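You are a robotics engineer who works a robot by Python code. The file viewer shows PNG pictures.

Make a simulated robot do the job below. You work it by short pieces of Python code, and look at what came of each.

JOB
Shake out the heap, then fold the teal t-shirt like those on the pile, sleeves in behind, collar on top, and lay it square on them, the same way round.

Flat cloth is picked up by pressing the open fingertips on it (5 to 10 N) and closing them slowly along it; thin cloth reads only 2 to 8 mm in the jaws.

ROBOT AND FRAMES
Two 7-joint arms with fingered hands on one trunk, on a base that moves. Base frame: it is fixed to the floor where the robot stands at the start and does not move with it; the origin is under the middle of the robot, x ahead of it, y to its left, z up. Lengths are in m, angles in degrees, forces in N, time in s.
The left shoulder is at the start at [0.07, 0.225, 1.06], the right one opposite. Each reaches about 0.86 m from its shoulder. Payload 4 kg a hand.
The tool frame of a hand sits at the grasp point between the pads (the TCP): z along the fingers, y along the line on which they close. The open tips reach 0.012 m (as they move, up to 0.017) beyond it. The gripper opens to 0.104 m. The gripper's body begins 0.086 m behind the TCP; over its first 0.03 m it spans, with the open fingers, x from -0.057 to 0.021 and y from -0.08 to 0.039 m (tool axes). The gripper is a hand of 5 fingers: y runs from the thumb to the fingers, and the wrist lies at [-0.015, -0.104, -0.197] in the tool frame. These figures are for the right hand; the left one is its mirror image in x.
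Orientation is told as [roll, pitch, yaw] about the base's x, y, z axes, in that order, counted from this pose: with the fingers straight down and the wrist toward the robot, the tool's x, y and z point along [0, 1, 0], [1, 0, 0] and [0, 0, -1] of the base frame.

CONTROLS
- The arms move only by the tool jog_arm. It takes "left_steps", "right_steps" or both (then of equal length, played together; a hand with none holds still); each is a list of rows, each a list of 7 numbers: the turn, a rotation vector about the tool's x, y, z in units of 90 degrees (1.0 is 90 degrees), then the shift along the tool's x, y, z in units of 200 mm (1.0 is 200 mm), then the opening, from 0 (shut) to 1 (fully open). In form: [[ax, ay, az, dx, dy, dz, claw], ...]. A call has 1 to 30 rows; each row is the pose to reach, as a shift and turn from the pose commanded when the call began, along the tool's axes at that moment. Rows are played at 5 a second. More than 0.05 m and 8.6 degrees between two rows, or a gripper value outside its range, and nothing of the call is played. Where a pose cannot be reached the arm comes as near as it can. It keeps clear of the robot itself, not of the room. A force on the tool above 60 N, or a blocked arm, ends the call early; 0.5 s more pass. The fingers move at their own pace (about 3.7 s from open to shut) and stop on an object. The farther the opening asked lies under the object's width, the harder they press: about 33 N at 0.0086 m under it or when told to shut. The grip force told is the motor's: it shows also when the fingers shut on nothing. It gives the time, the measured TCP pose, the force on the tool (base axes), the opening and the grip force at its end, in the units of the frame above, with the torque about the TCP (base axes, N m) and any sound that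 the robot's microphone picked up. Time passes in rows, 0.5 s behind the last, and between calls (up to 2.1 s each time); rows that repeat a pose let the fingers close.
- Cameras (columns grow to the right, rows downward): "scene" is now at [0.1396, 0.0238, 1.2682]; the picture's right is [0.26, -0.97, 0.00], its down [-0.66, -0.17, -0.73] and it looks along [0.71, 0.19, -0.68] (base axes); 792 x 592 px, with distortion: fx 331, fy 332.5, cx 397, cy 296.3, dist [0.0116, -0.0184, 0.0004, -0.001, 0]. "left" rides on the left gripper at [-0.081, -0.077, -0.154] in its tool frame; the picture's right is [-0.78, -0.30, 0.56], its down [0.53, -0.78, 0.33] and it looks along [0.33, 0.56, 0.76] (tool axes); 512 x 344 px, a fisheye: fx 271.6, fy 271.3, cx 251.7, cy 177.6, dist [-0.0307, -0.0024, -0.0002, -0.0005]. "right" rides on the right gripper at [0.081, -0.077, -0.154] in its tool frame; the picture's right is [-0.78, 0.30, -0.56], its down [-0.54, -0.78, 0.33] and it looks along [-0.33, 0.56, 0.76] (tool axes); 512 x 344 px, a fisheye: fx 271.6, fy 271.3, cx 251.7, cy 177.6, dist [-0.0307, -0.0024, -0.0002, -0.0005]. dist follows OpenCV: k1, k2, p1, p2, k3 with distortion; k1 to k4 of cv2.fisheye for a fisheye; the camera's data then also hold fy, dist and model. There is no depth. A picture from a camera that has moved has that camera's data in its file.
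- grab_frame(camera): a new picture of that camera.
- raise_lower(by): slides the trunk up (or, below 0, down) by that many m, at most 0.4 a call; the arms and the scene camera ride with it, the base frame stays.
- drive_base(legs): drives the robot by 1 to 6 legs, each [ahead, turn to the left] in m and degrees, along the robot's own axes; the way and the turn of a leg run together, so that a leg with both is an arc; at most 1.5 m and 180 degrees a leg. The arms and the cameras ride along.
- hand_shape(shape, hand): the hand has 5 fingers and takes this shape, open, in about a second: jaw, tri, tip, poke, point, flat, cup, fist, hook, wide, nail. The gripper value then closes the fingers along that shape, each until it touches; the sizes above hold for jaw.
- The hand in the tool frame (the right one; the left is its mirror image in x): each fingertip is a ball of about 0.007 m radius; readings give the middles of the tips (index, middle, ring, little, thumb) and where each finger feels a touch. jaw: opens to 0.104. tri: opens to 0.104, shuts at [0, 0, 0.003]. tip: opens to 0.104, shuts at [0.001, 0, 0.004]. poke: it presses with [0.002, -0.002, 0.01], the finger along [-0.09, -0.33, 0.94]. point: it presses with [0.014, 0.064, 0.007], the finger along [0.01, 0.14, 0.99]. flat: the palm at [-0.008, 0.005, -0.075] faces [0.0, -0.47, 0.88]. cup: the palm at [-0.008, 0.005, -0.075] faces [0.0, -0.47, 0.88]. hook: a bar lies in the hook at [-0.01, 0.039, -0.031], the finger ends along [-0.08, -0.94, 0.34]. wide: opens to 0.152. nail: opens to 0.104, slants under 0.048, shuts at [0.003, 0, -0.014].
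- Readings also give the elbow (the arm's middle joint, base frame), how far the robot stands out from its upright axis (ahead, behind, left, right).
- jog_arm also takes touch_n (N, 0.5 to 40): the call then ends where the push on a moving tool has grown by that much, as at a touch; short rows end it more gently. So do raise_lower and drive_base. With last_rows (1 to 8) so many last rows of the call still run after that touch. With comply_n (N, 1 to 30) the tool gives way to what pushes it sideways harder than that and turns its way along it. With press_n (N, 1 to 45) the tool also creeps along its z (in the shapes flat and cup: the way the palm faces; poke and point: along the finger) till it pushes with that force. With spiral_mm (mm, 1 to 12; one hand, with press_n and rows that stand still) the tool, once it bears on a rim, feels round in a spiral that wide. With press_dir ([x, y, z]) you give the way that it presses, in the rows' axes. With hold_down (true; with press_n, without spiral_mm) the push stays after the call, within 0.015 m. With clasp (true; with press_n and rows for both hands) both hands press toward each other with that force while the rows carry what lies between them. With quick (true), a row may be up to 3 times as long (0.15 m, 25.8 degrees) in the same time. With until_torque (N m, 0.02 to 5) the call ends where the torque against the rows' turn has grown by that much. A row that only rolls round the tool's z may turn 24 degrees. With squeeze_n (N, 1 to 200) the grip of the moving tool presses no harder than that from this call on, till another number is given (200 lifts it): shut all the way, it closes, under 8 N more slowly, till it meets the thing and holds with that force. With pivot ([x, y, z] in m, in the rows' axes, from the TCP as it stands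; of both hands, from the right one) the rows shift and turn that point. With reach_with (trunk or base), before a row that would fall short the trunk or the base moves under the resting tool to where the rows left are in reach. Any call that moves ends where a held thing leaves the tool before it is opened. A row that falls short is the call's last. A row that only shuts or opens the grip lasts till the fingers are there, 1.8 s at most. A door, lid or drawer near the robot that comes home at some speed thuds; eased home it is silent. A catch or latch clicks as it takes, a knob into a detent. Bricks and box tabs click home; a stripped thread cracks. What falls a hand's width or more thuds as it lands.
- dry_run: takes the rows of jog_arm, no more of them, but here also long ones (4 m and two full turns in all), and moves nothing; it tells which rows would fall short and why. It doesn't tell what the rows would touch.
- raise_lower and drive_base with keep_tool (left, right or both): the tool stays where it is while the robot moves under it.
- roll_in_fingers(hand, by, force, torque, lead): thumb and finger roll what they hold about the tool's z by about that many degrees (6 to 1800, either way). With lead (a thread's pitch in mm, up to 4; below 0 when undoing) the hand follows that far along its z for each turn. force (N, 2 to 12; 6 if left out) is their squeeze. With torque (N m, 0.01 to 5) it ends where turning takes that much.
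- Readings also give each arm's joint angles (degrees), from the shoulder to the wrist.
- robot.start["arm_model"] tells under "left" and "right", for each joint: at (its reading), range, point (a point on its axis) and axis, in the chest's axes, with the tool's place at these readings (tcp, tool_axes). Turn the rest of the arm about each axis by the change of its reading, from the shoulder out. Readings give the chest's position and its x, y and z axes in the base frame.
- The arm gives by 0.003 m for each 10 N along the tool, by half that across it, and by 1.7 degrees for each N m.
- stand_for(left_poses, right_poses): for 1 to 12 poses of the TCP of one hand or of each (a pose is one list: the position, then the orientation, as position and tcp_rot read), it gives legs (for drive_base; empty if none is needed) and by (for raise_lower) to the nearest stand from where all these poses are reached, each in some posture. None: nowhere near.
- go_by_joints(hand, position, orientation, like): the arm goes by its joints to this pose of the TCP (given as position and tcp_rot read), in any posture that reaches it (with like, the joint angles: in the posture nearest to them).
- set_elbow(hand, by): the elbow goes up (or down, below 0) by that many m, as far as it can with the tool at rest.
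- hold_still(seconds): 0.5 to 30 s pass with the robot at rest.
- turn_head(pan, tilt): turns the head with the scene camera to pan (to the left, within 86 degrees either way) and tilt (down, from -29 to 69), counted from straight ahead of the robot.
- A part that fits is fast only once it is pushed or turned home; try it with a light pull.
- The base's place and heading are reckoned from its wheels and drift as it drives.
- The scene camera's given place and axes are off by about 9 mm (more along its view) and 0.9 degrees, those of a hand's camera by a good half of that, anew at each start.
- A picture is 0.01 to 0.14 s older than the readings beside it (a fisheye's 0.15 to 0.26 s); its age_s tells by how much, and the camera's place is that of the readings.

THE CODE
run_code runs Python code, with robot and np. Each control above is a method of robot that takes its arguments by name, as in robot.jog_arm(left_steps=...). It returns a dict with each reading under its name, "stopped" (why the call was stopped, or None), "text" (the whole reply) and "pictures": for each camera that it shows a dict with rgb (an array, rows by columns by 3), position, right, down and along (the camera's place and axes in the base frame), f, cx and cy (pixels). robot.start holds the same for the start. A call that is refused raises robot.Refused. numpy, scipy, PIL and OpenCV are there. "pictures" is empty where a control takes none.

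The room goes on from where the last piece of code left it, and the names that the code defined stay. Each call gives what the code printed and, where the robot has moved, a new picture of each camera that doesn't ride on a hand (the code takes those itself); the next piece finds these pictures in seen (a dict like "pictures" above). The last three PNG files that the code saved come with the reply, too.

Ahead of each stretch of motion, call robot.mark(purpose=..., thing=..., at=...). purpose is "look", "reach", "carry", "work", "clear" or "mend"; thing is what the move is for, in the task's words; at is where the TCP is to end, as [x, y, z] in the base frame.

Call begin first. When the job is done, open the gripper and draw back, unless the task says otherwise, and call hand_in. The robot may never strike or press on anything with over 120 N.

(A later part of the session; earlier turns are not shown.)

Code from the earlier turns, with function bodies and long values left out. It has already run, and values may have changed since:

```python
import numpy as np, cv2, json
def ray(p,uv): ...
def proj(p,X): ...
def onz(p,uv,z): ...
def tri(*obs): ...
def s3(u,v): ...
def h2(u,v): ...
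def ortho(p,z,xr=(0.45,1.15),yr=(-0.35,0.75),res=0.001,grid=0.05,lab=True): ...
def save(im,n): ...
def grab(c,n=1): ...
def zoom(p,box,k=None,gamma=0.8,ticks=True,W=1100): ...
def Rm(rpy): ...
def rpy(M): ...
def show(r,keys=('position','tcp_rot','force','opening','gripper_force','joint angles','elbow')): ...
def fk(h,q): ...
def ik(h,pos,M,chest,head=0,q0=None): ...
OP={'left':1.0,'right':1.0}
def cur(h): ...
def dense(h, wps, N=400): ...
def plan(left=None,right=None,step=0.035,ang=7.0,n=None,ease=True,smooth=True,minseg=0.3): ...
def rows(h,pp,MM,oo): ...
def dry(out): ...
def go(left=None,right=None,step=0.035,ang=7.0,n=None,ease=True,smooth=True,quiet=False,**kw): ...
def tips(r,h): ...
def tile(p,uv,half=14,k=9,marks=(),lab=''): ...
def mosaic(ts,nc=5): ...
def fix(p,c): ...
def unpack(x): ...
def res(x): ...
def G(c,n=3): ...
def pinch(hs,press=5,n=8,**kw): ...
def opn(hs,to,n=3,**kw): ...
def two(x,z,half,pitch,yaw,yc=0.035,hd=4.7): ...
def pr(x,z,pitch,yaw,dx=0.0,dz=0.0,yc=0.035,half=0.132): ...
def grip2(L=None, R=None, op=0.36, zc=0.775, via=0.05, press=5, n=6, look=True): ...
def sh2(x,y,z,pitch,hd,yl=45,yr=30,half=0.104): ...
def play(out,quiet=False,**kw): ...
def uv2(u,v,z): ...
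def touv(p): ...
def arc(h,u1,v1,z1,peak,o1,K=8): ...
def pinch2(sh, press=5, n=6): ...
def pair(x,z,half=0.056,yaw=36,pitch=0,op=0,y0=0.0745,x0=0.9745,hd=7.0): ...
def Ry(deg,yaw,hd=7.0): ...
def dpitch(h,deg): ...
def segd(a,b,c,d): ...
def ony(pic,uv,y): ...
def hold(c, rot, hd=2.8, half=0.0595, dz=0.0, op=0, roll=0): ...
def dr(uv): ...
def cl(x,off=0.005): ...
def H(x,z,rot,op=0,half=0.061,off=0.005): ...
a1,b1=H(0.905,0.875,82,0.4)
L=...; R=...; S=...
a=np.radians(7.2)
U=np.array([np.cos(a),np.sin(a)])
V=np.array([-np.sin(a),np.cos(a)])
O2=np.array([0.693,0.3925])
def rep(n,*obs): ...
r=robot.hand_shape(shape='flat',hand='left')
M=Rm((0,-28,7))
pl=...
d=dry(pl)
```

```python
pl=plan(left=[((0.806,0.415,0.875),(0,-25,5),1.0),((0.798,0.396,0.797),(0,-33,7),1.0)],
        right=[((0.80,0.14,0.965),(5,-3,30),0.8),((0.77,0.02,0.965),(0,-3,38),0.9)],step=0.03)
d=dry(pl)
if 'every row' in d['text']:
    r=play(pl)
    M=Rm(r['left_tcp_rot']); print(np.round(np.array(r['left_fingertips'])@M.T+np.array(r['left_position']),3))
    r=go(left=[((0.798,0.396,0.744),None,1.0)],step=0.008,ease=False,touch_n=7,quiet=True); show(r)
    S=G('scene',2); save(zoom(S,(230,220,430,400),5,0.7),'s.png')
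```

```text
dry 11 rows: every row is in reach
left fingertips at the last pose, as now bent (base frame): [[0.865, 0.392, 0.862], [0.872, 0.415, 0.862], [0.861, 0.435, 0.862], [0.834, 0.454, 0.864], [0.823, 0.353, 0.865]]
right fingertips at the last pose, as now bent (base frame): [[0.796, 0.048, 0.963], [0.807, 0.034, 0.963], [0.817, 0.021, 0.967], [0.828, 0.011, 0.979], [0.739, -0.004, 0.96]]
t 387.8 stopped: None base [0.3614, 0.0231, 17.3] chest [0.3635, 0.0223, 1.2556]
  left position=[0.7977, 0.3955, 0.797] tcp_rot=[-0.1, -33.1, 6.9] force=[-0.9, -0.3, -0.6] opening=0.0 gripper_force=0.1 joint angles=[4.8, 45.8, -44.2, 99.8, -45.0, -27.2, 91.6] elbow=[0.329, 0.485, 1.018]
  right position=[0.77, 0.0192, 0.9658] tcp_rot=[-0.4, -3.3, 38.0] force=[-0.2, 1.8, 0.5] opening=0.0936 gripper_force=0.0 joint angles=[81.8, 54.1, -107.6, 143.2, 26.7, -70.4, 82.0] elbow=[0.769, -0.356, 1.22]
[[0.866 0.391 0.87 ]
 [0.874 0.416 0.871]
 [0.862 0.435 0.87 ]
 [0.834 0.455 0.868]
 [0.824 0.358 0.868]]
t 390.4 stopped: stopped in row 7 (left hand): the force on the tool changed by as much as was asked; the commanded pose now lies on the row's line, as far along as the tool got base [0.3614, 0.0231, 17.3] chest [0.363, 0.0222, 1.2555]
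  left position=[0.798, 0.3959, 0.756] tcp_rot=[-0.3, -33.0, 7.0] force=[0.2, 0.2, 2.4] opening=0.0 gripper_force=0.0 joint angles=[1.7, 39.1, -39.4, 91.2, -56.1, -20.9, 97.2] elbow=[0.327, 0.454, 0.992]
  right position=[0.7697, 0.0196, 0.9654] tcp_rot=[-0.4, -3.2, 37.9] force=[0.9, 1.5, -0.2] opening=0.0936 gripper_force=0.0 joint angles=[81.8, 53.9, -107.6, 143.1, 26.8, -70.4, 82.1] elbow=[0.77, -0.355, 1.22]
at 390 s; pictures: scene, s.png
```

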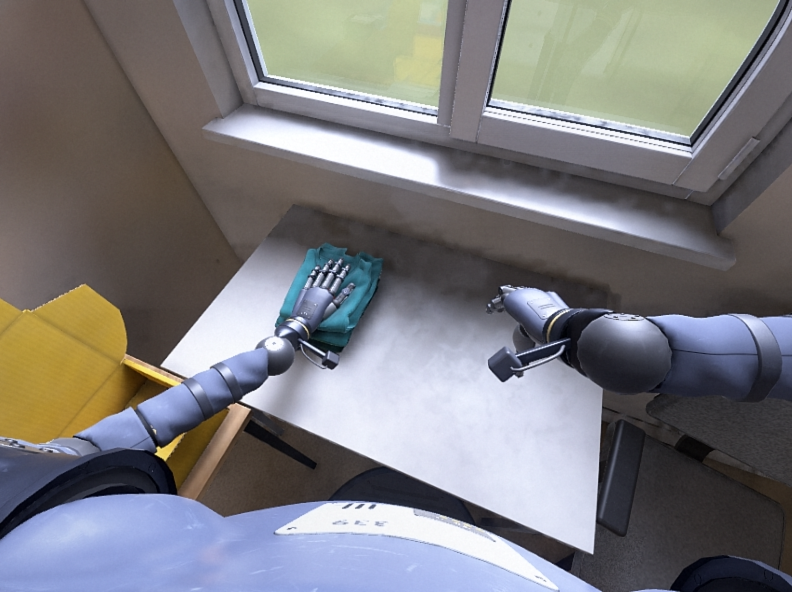

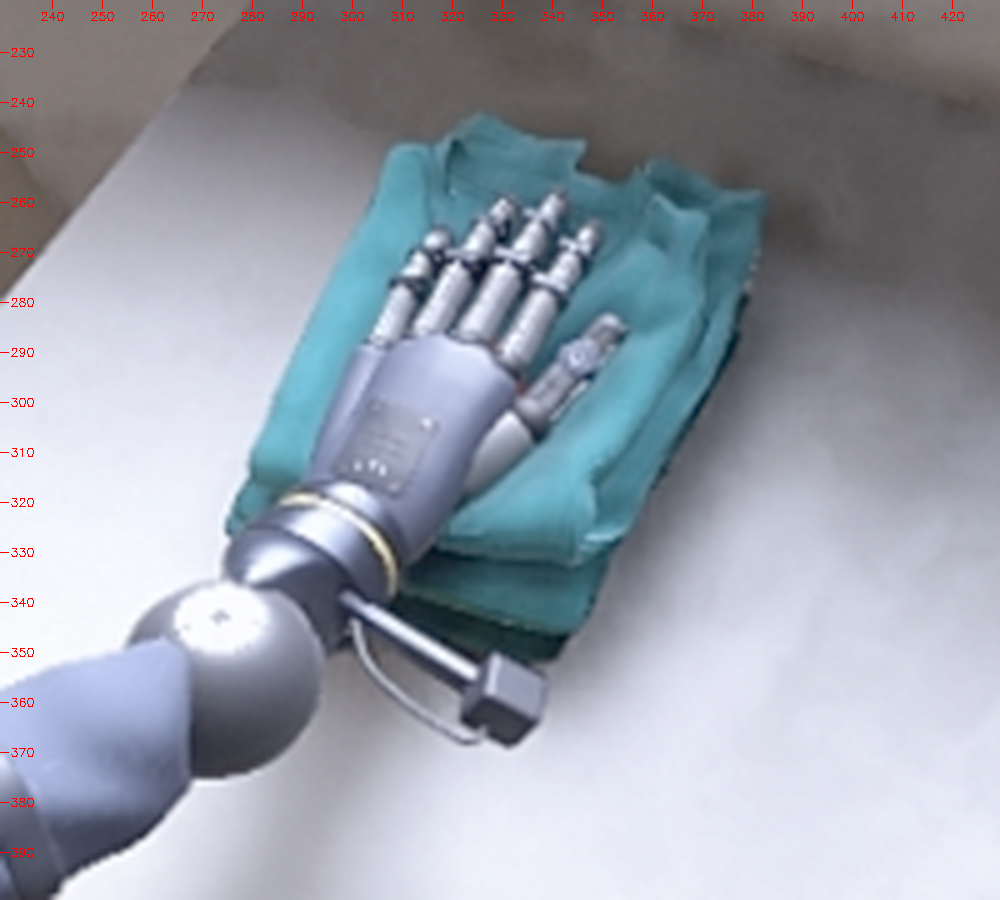

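```python
robot.mark(purpose='clear',thing='folded teal t-shirt on the pile',at=[0.74,0.53,0.97])
pl=plan(left=[((0.798,0.396,0.82),(0,-31,7),1.0),((0.78,0.44,0.91),(0,-18,0),1.0),((0.745,0.52,0.97),(0,-5,-15),1.0)],step=0.028)
d=dry(pl)
if 'every row' in d['text']:
    r=play(pl)
    L=G('left',3); R=G('right',3); S=G('scene',3)
    save(zoom(L,(150,60,512,344),3,0.6),'l.png'); save(zoom(R,(0,0,300,260),3,0.6),'r.png')
    save(zoom(S,(250,200,430,380),6,0.7),'s.png')
```

```text
dry 13 rows: every row is in reach
left fingertips at the last pose, as now bent (base frame): [[0.832, 0.483, 1.002], [0.848, 0.503, 0.997], [0.845, 0.525, 1.001], [0.828, 0.554, 1.011], [0.784, 0.467, 1.02]]
t 394.0 stopped: None base [0.3614, 0.0231, 17.3] chest [0.3635, 0.0226, 1.2556]
  left position=[0.745, 0.5186, 0.969] tcp_rot=[0.2, -5.0, -14.9] force=[1.1, -0.6, -1.2] opening=0.0 gripper_force=0.0 joint angles=[56.3, 80.8, -70.2, 105.8, 88.9, -36.9, -11.5] elbow=[0.328, 0.585, 1.222]
  right position=[0.7701, 0.0199, 0.9655] tcp_rot=[-0.4, -3.2, 37.9] force=[1.6, 1.8, -0.2] opening=0.0936 gripper_force=0.1 joint angles=[81.8, 53.9, -107.6, 143.1, 26.8, -70.4, 82.1] elbow=[0.77, -0.355, 1.22]
at 394 s; pictures: scene, l.png, r.png, s.png
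```

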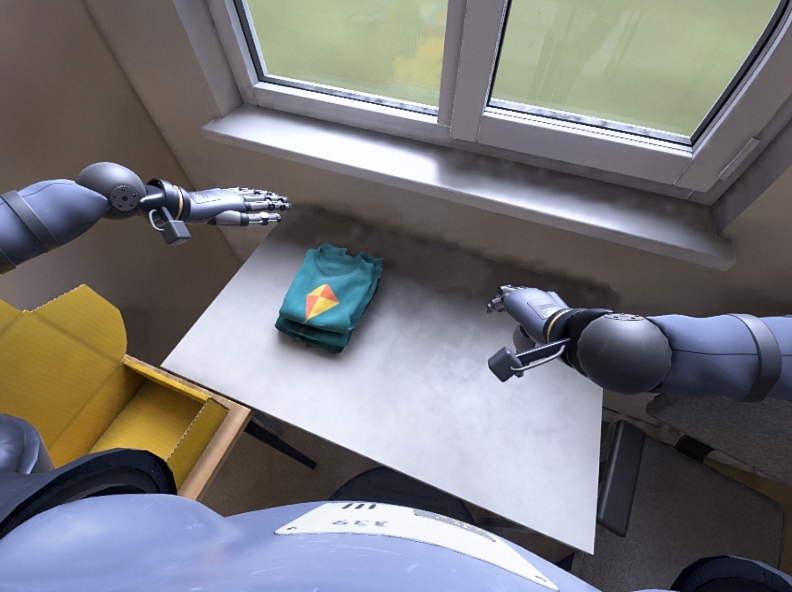

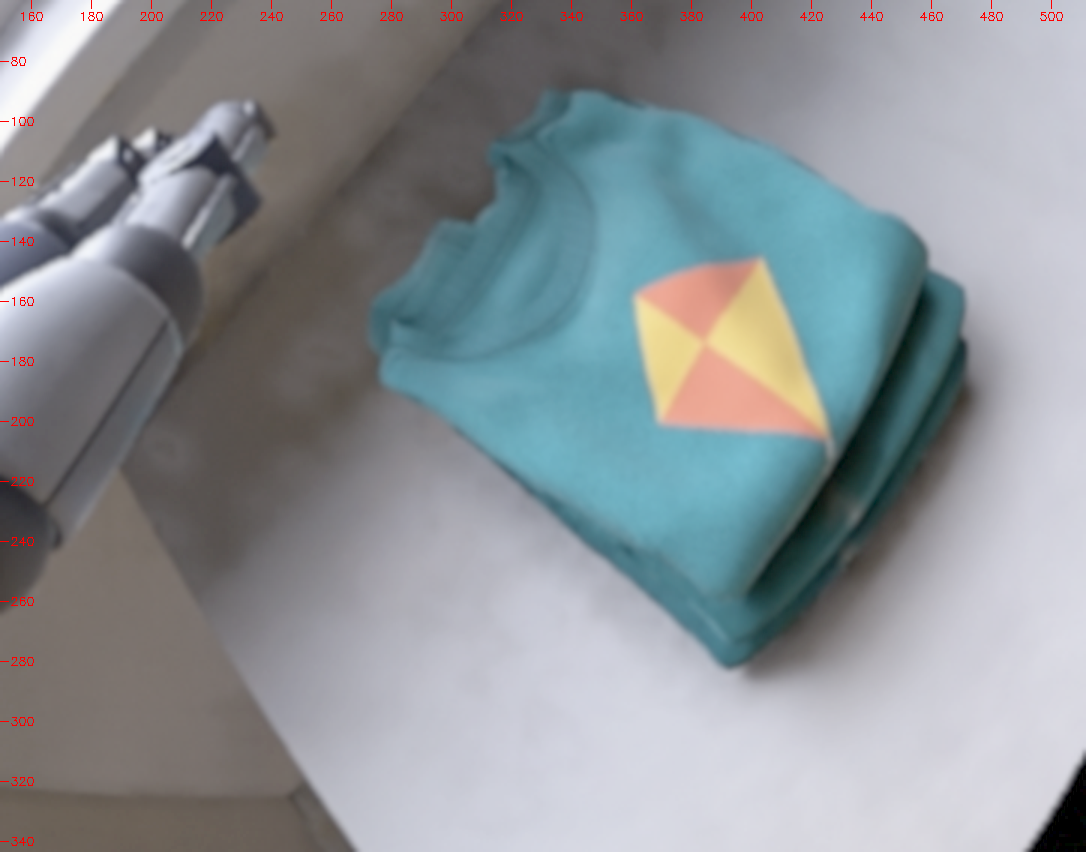

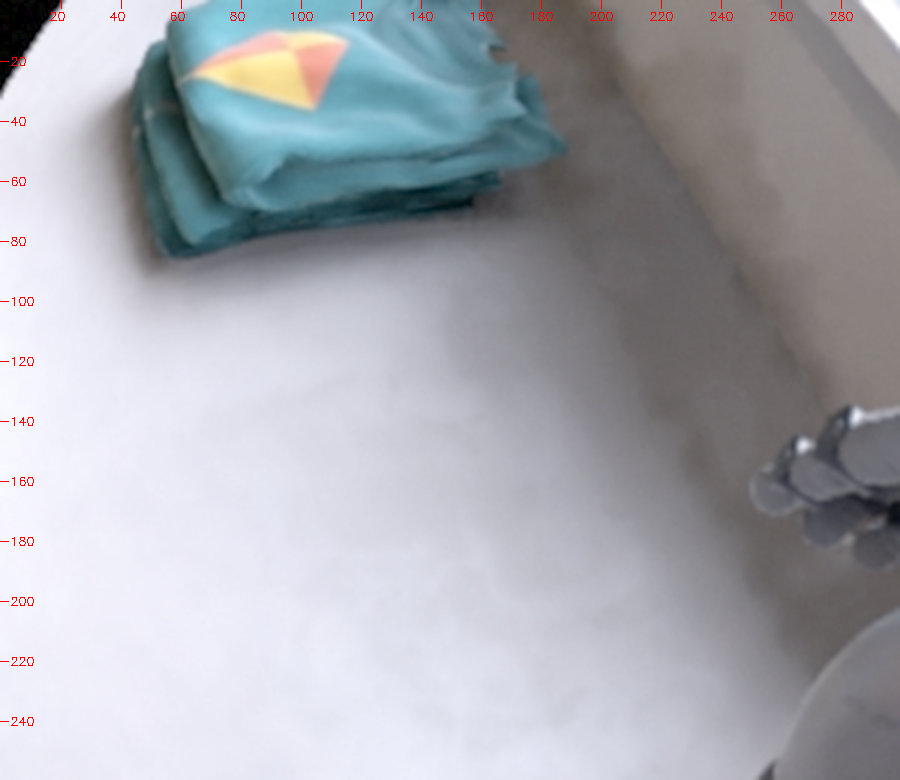

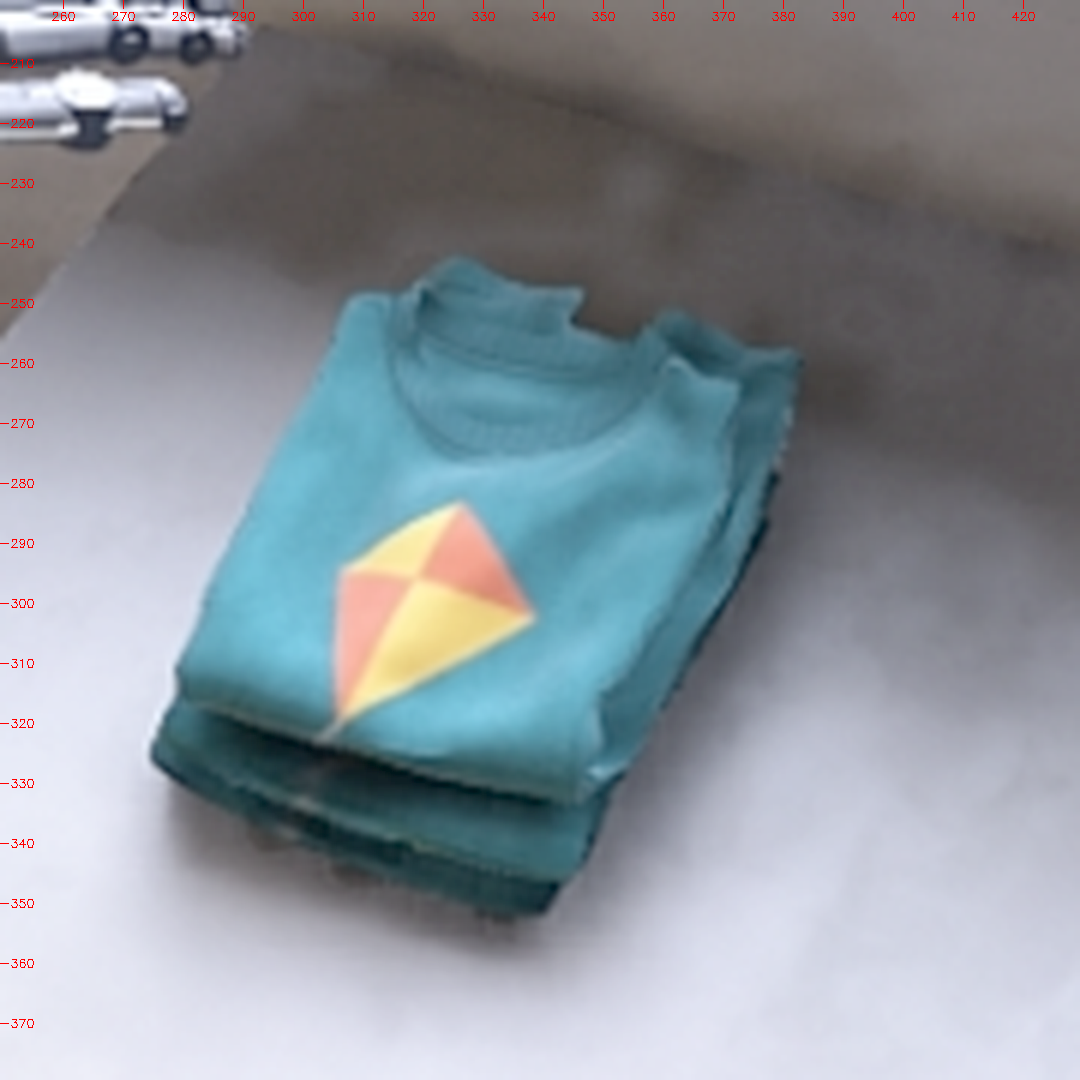

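```python
rep('kite top',(L,(361,158.5)),(R,(116,13.5)),(S,(326.3,283)))
rep('kite mid',(L,(384.5,174)),(R,(99,15.5)),(S,(319,295.5)))
rep('kite r',(L,(403.5,145.5)),(R,(105,36)),(S,(339,302.5)))
rep('hem R',(R,(189,50)),(S,(383.5,259)))
rep('fold R',(L,(459,147)),(R,(80,68.5)),(S,(346,332.5)))
rep('pile near R',(L,(471,157)),(R,(64,81)),(S,(343.5,346)))
rep('pile far R',(R,(166,58)),(S,(379,279)))
Sb,Rb=S,R
save(zoom(R,(20,0,210,100),8,0.6),'r.png')
```

```text
kite top     [0.801 0.409 0.837] u,v 0.109 0.003 err [0.0003 0.0006 0.0008]
kite mid     [0.767 0.405 0.836] u,v 0.075 0.003 err [0.0017 0.0019 0.0007]
kite r       [0.775 0.361 0.826] u,v 0.078 -0.042 err [0.0004 0.0004 0.0005]
hem R        [0.943 0.341 0.805] u,v 0.242 -0.082 err [0.0007 0.0007]
fold R       [0.726 0.312 0.809] u,v 0.022 -0.084 err [0.0036 0.0042 0.003 ]
pile near R  [0.704 0.306 0.794] u,v -0.0 -0.087 err [0.0021 0.0021 0.0035]
pile far R   [0.887 0.322 0.802] u,v 0.183 -0.094 err [0.0005 0.0005]
at 394 s; pictures: r.png
```

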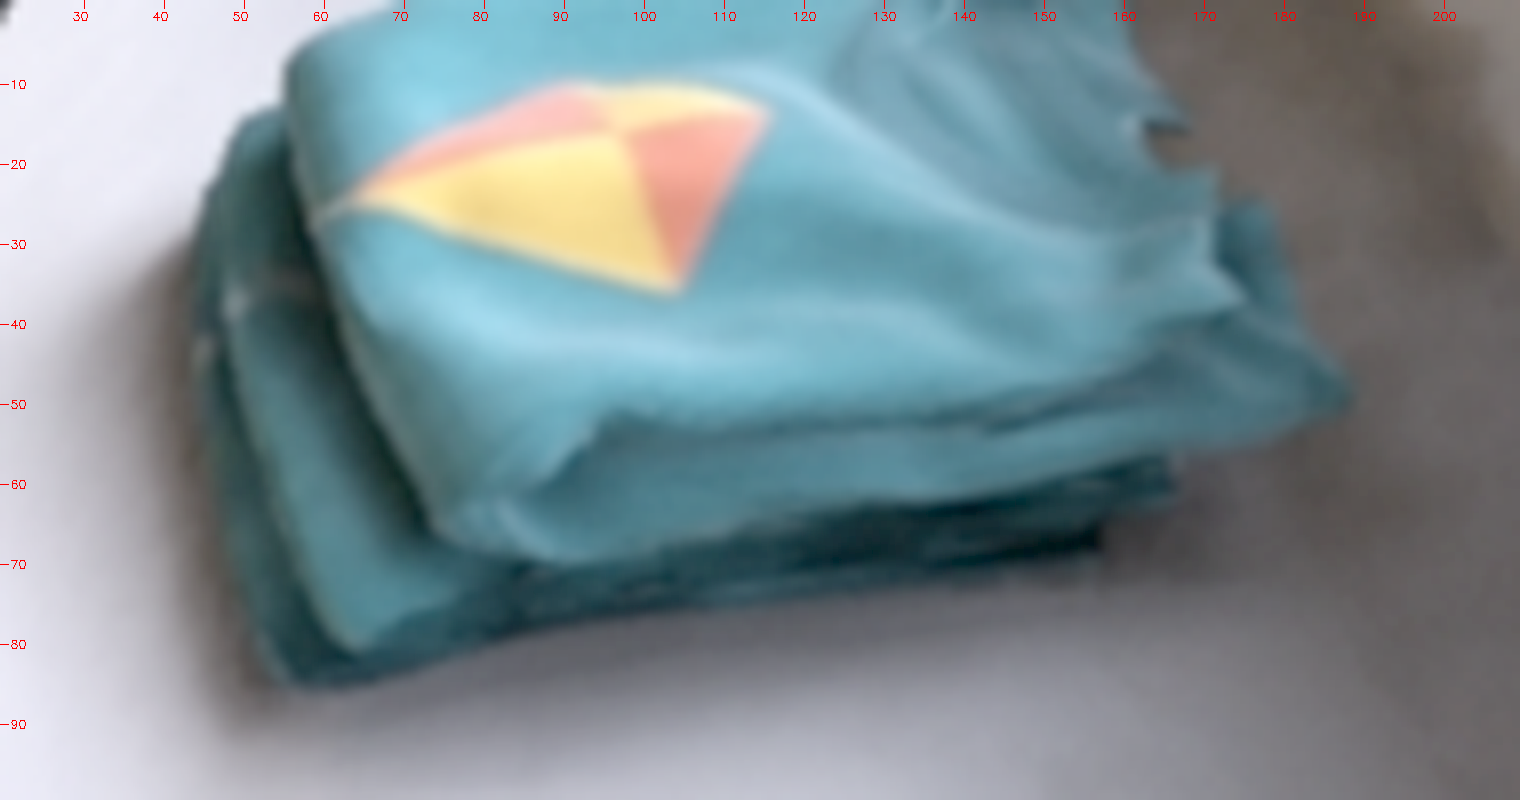

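```python
robot.mark(purpose='work',thing='slide the folded teal t-shirt square with the pile',at=[0.782,0.394,0.757])
pl=plan(left=[((0.785,0.43,0.88),(0,-22,5),1.0),((0.800,0.397,0.79),(0,-32,13),1.0)],step=0.032)
d=dry(pl)
if 'every row' in d['text']:
    r=play(pl,quiet=True)
    r=go(left=[((0.800,0.397,0.748),None,1.0)],step=0.008,ease=False,touch_n=7,quiet=True); show(r)
    Sa=G('scene',3); Ra=G('right',3)
    p=np.array(r['left_position'])
    r=go(left=[(p+[-0.009,-0.001,0],None,1.0)],n=3,ease=False)
    S=G('scene',3); R=G('right',3)
    save(np.vstack([zoom(Ra,(20,0,210,100),6,0.6),zoom(R,(20,0,210,100),6,0.6)]),'r.png')
    save(np.hstack([zoom(Sa,(260,230,400,370),6,0.7),zoom(S,(260,230,400,370),6,0.7)]),'s.png')
```

```text
dry 9 rows: every row is in reach
left fingertips at the last pose, as now bent (base frame): [[0.869, 0.401, 0.862], [0.875, 0.426, 0.862], [0.861, 0.444, 0.862], [0.831, 0.461, 0.86], [0.831, 0.364, 0.86]]
t 398.6 stopped: stopped in row 6 (left hand): the force on the tool changed by as much as was asked; the commanded pose now lies on the row's line, as far along as the tool got base [0.3614, 0.0231, 17.3] chest [0.363, 0.0219, 1.2556]
  left position=[0.7999, 0.3958, 0.7553] tcp_rot=[0.2, -31.9, 12.8] force=[-1.6, -1.0, 1.6] opening=0.0 gripper_force=0.0 joint angles=[8.1, 41.6, -50.7, 92.4, -50.9, -34.1, 99.7] elbow=[0.349, 0.471, 1.003]
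  right position=[0.7697, 0.0194, 0.9655] tcp_rot=[-0.4, -3.2, 37.9] force=[1.9, 1.9, -0.8] opening=0.0936 gripper_force=0.1 joint angles=[81.7, 53.9, -107.6, 143.1, 26.8, -70.4, 82.1] elbow=[0.77, -0.355, 1.22]
t 399.9 stopped: None base [0.3614, 0.0231, 17.3] chest [0.3635, 0.0222, 1.2556]
  left position=[0.792, 0.3955, 0.7552] tcp_rot=[0.1, -31.7, 12.8] force=[2.9, -0.8, 2.1] opening=0.0 gripper_force=0.1 joint angles=[6.8, 42.3, -50.4, 93.6, -51.3, -34.5, 100.0] elbow=[0.342, 0.472, 1.005]
  right position=[0.7701, 0.0195, 0.9654] tcp_rot=[-0.3, -3.2, 37.9] force=[2.1, 2.0, -0.6] opening=0.0936 gripper_force=0.1 joint angles=[81.8, 53.9, -107.6, 143.1, 26.8, -70.4, 82.1] elbow=[0.77, -0.355, 1.22]
at 402 s; pictures: scene, r.png, s.png
```

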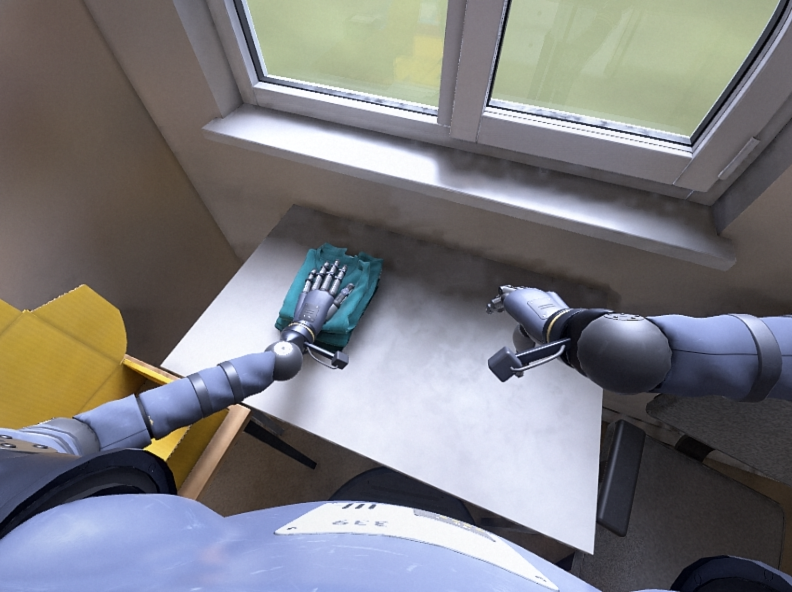

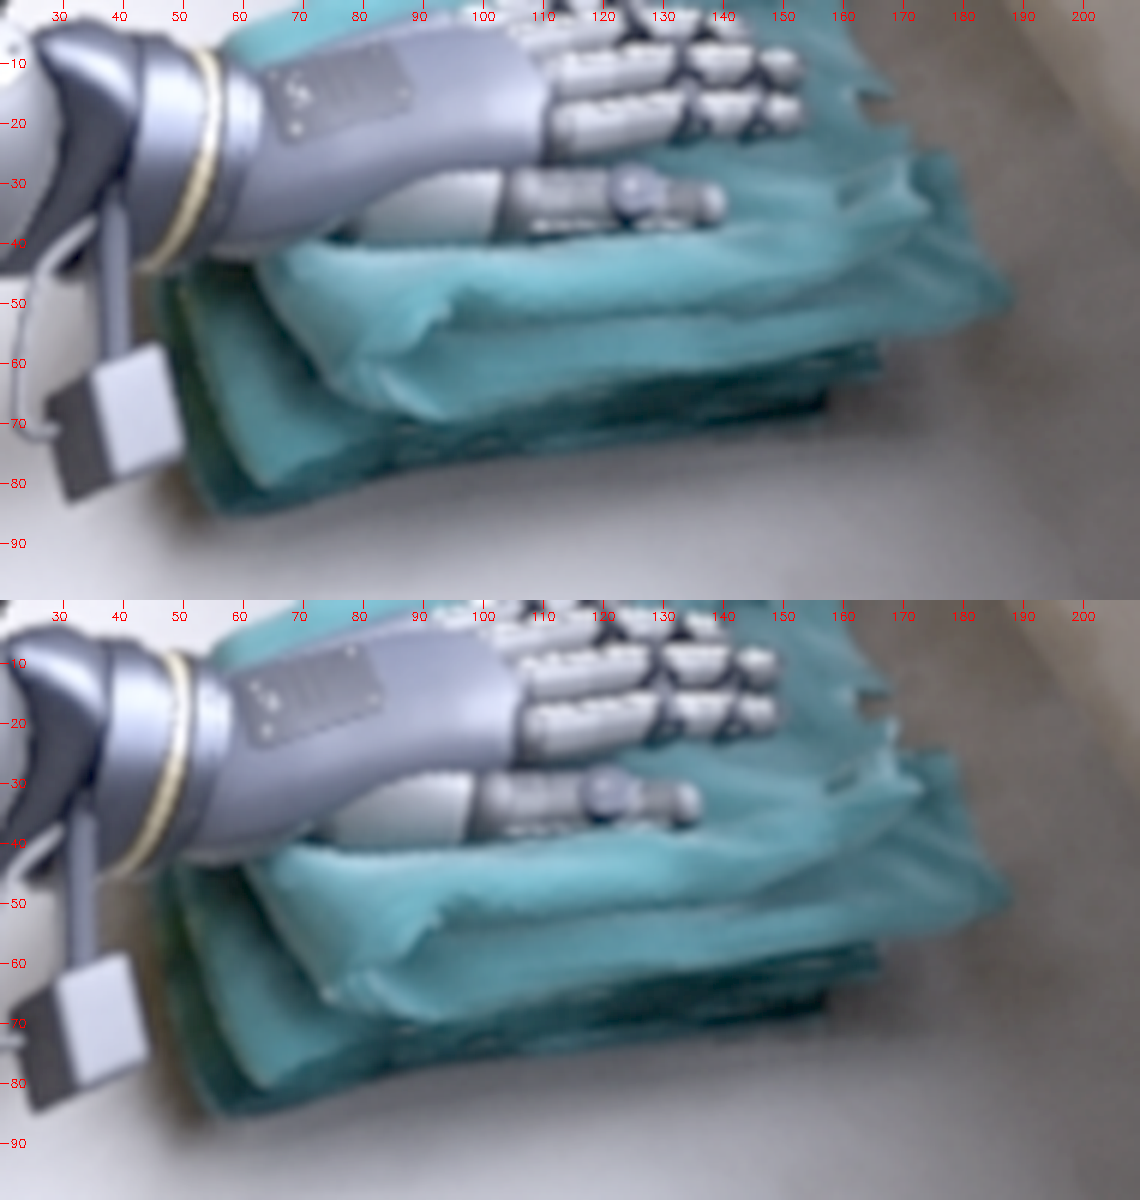

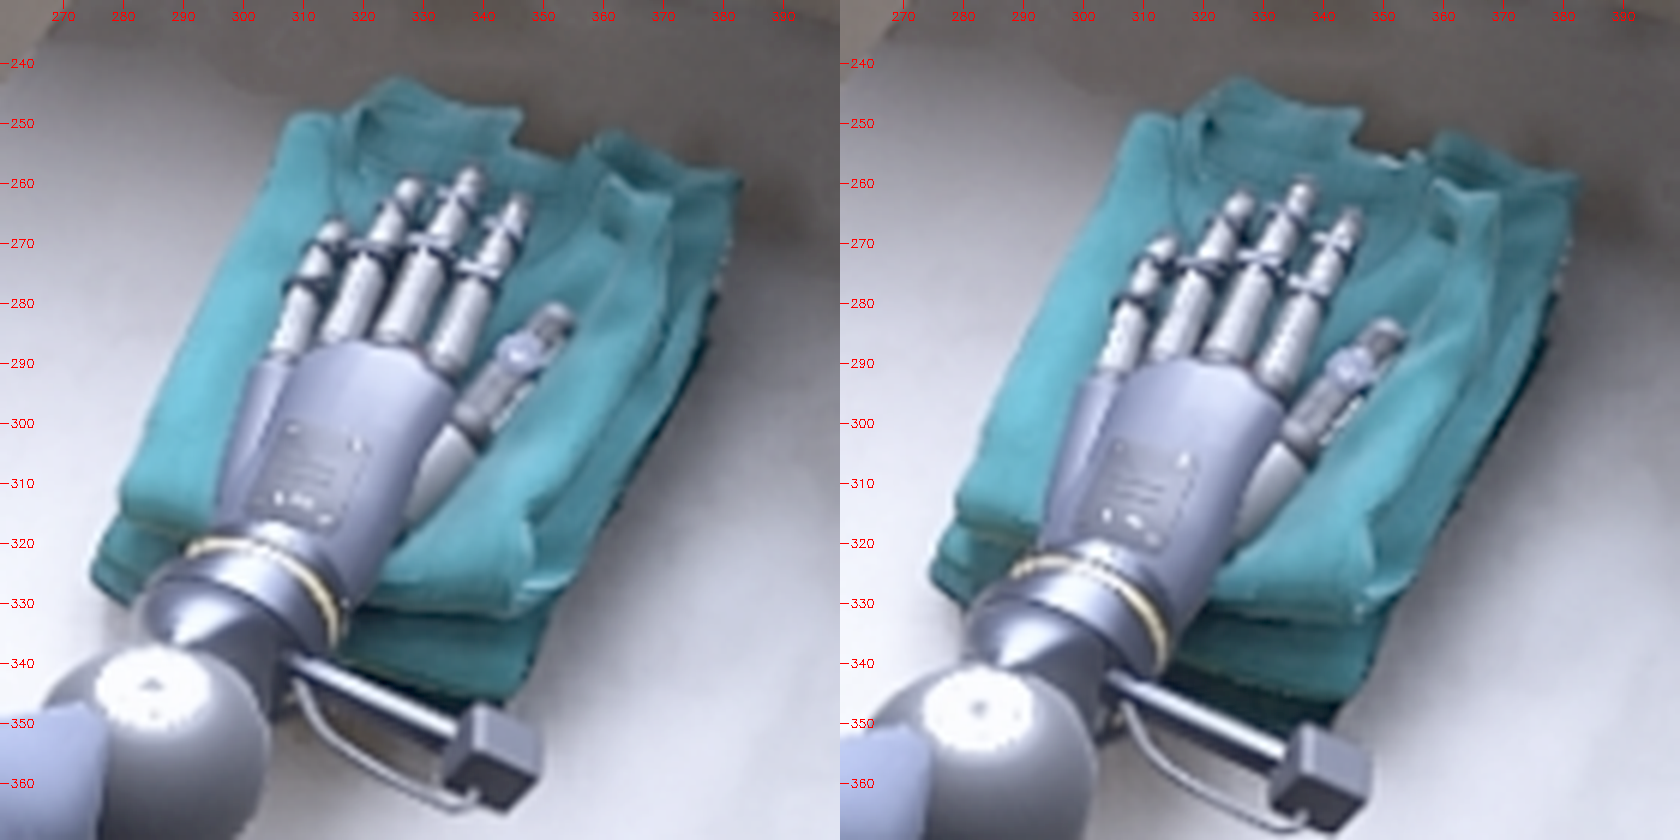

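```python
r=robot.jog_arm(left_steps=[[0,0,0,0,0,0,1.0]]*3,press_n=8); show(r)
Sa=G('scene',2); Ra=G('right',2)
p=np.array(r['left_position'])
r=go(left=[(p+[-0.011,-0.0014,0],None,1.0)],n=4,ease=False,press_n=8)
S=G('scene',2); R=G('right',2)
save(np.vstack([zoom(Ra,(20,0,210,100),6,0.6),zoom(R,(20,0,210,100),6,0.6)]),'r.png')
save(np.hstack([zoom(Sa,(260,230,400,370),6,0.7),zoom(S,(260,230,400,370),6,0.7)]),'s.png')
```

```text
t 403.1 stopped: None base [0.3614, 0.0231, 17.3] chest [0.3633, 0.0221, 1.2557]
  left position=[0.7921, 0.3962, 0.7532] tcp_rot=[0.0, -31.6, 13.0] force=[3.7, -1.8, 7.7] opening=0.0 gripper_force=0.1 joint angles=[6.8, 42.1, -50.2, 93.2, -51.4, -34.2, 100.2] elbow=[0.343, 0.471, 1.004]
  right position=[0.7699, 0.0195, 0.9654] tcp_rot=[-0.4, -3.2, 37.9] force=[2.2, 2.1, -0.7] opening=0.0936 gripper_force=0.0 joint angles=[81.7, 53.9, -107.6, 143.1, 26.8, -70.4, 82.1] elbow=[0.77, -0.355, 1.22]
t 405.5 stopped: None base [0.3615, 0.0231, 17.3] chest [0.3635, 0.0217, 1.2556]
  left position=[0.783, 0.394, 0.7526] tcp_rot=[-0.2, -31.4, 13.2] force=[5.3, 0.6, 7.7] opening=0.0 gripper_force=0.2 joint angles=[5.3, 42.7, -49.8, 94.4, -52.0, -34.7, 100.7] elbow=[0.335, 0.472, 1.005]
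  right position=[0.7701, 0.0191, 0.9653] tcp_rot=[-0.3, -3.2, 37.9] force=[2.3, 2.1, -0.7] opening=0.0936 gripper_force=0.1 joint angles=[81.7, 53.9, -107.6, 143.1, 26.8, -70.4, 82.1] elbow=[0.77, -0.355, 1.22]
at 406 s; pictures: scene, r.png, s.png
```

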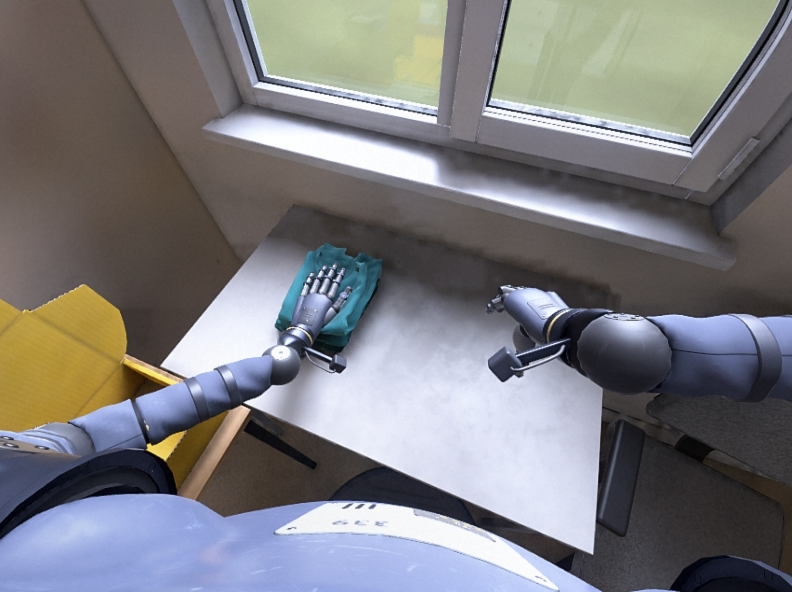

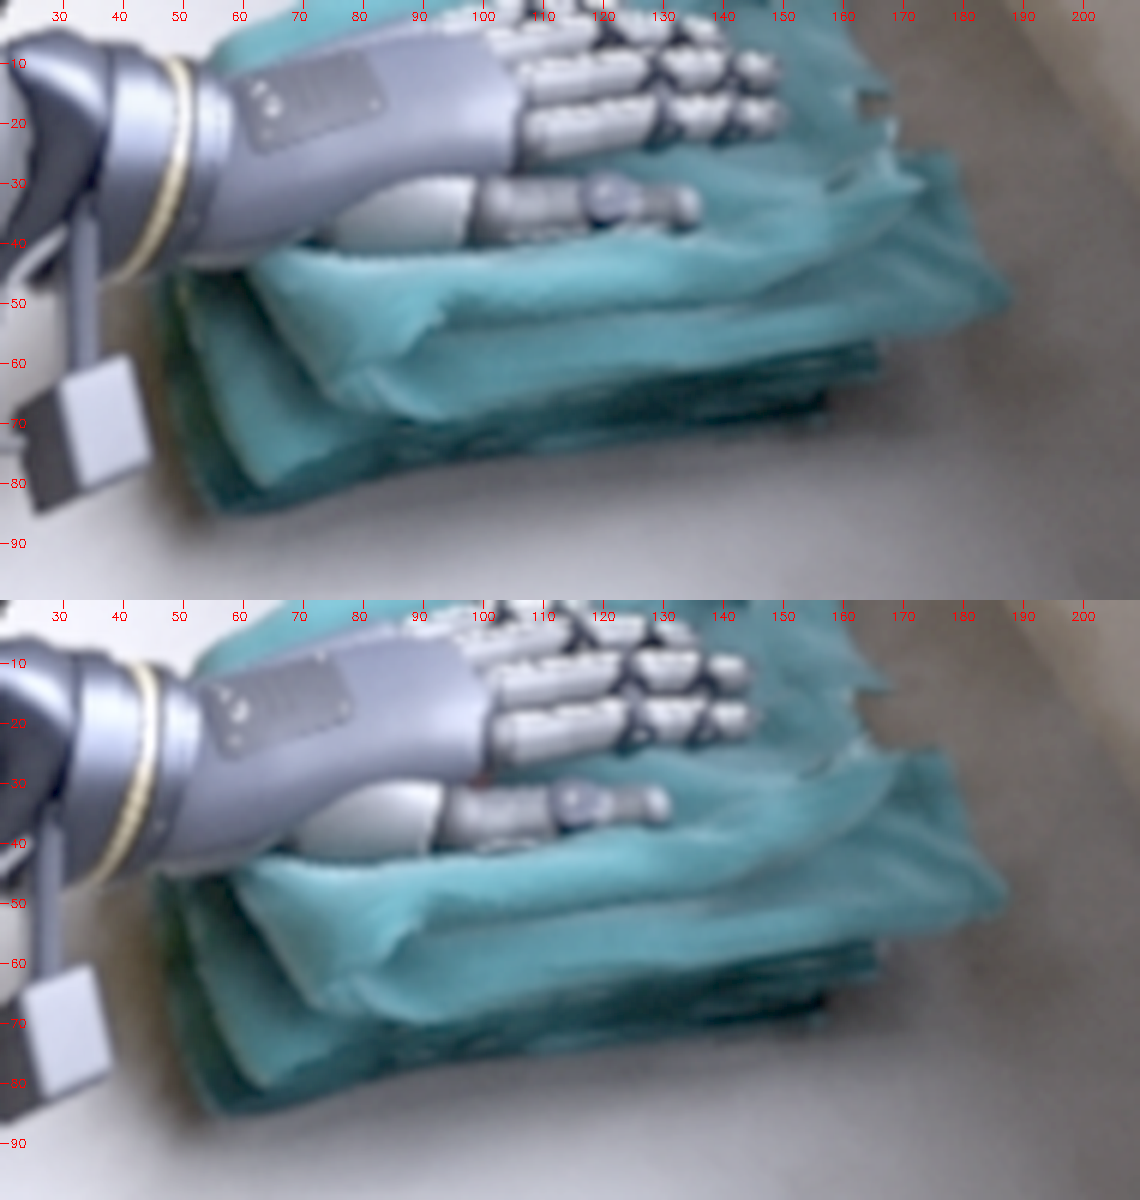

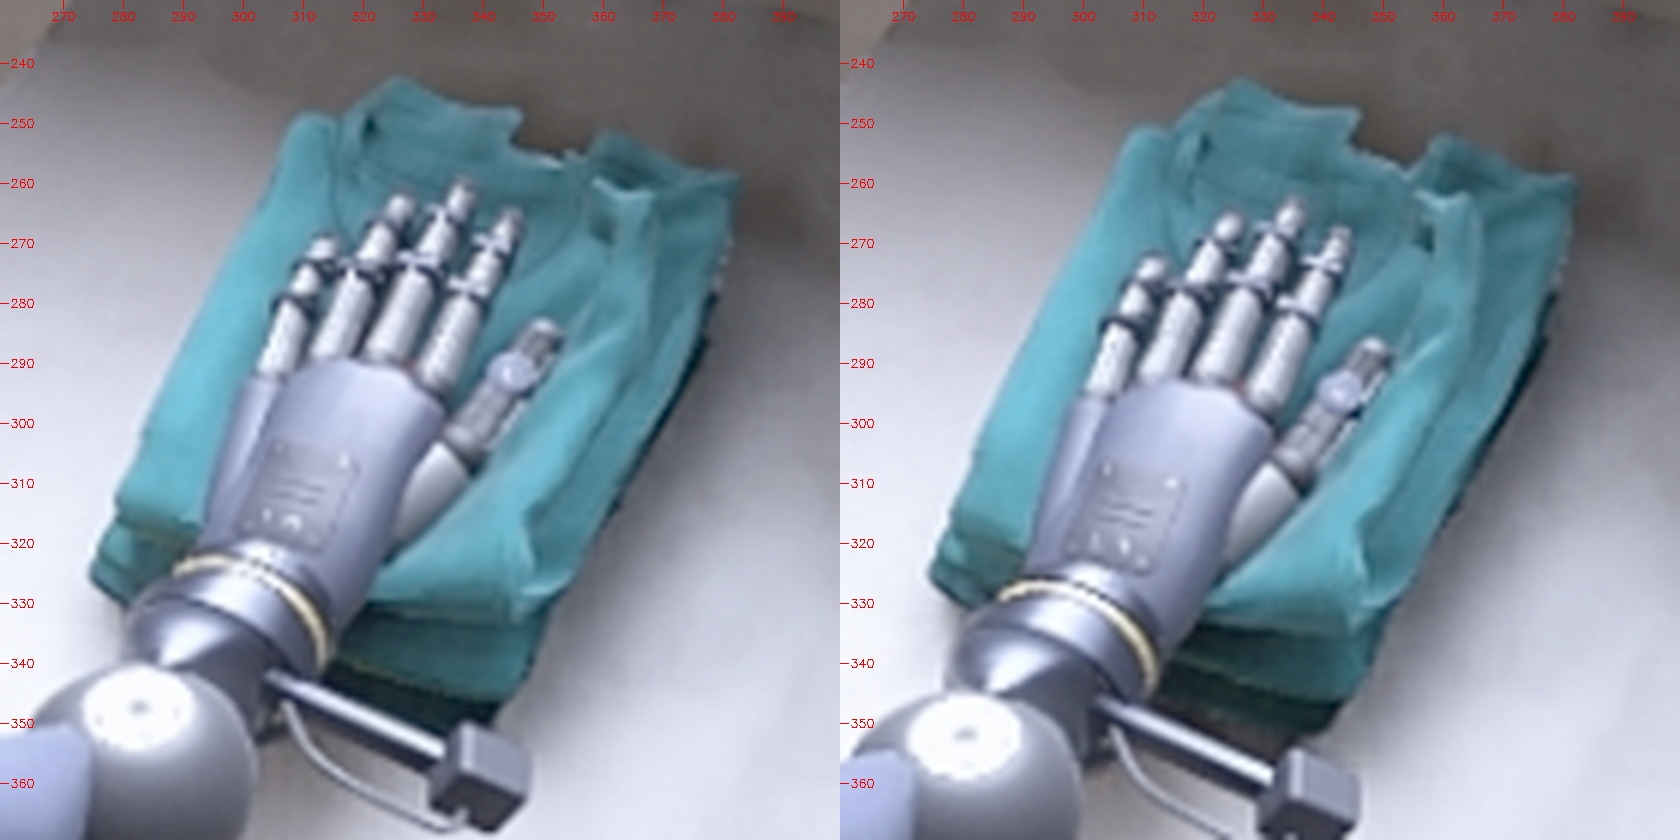

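```python
robot.mark(purpose='clear',thing='folded teal t-shirt on the pile',at=[0.73,0.53,0.98])
pl=plan(left=[((0.784,0.394,0.82),(0,-30,12),1.0),((0.77,0.44,0.915),(0,-18,2),1.0),((0.735,0.52,0.98),(0,-5,-15),1.0)],step=0.028)
d=dry(pl)
if 'every row' in d['text']:
    r=play(pl)
    L=G('left',3); R=G('right',3); S=G('scene',3)
    save(zoom(L,(230,60,512,300),4,0.6),'l.png'); save(np.vstack([zoom(Rb,(20,0,210,100),6,0.6),zoom(R,(20,0,210,100),6,0.6)]),'r.png')
    save(np.hstack([zoom(Sb,(260,230,400,370),6,0.7),zoom(S,(260,230,400,370),6,0.7)]),'s.png')
```

```text
dry 13 rows: every row is in reach
left fingertips at the last pose, as now bent (base frame): [[0.817, 0.483, 1.01], [0.834, 0.503, 1.005], [0.831, 0.525, 1.01], [0.814, 0.554, 1.02], [0.771, 0.467, 1.028]]
t 409.7 stopped: None base [0.3614, 0.0231, 17.3] chest [0.3634, 0.0225, 1.2563]
  left position=[0.73, 0.5202, 0.976] tcp_rot=[0.6, -5.4, -15.3] force=[1.3, -1.3, -1.2] opening=0.0 gripper_force=0.1 joint angles=[53.6, 83.9, -67.8, 108.3, 90.4, -36.0, -13.1] elbow=[0.313, 0.584, 1.231]
  right position=[0.77, 0.0199, 0.9655] tcp_rot=[-0.4, -3.2, 37.9] force=[1.8, 2.0, -1.0] opening=0.0936 gripper_force=0.0 joint angles=[81.7, 53.9, -107.6, 143.0, 26.7, -70.4, 82.1] elbow=[0.77, -0.355, 1.22]
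at 410 s; pictures: scene, l.png, r.png, s.png
```

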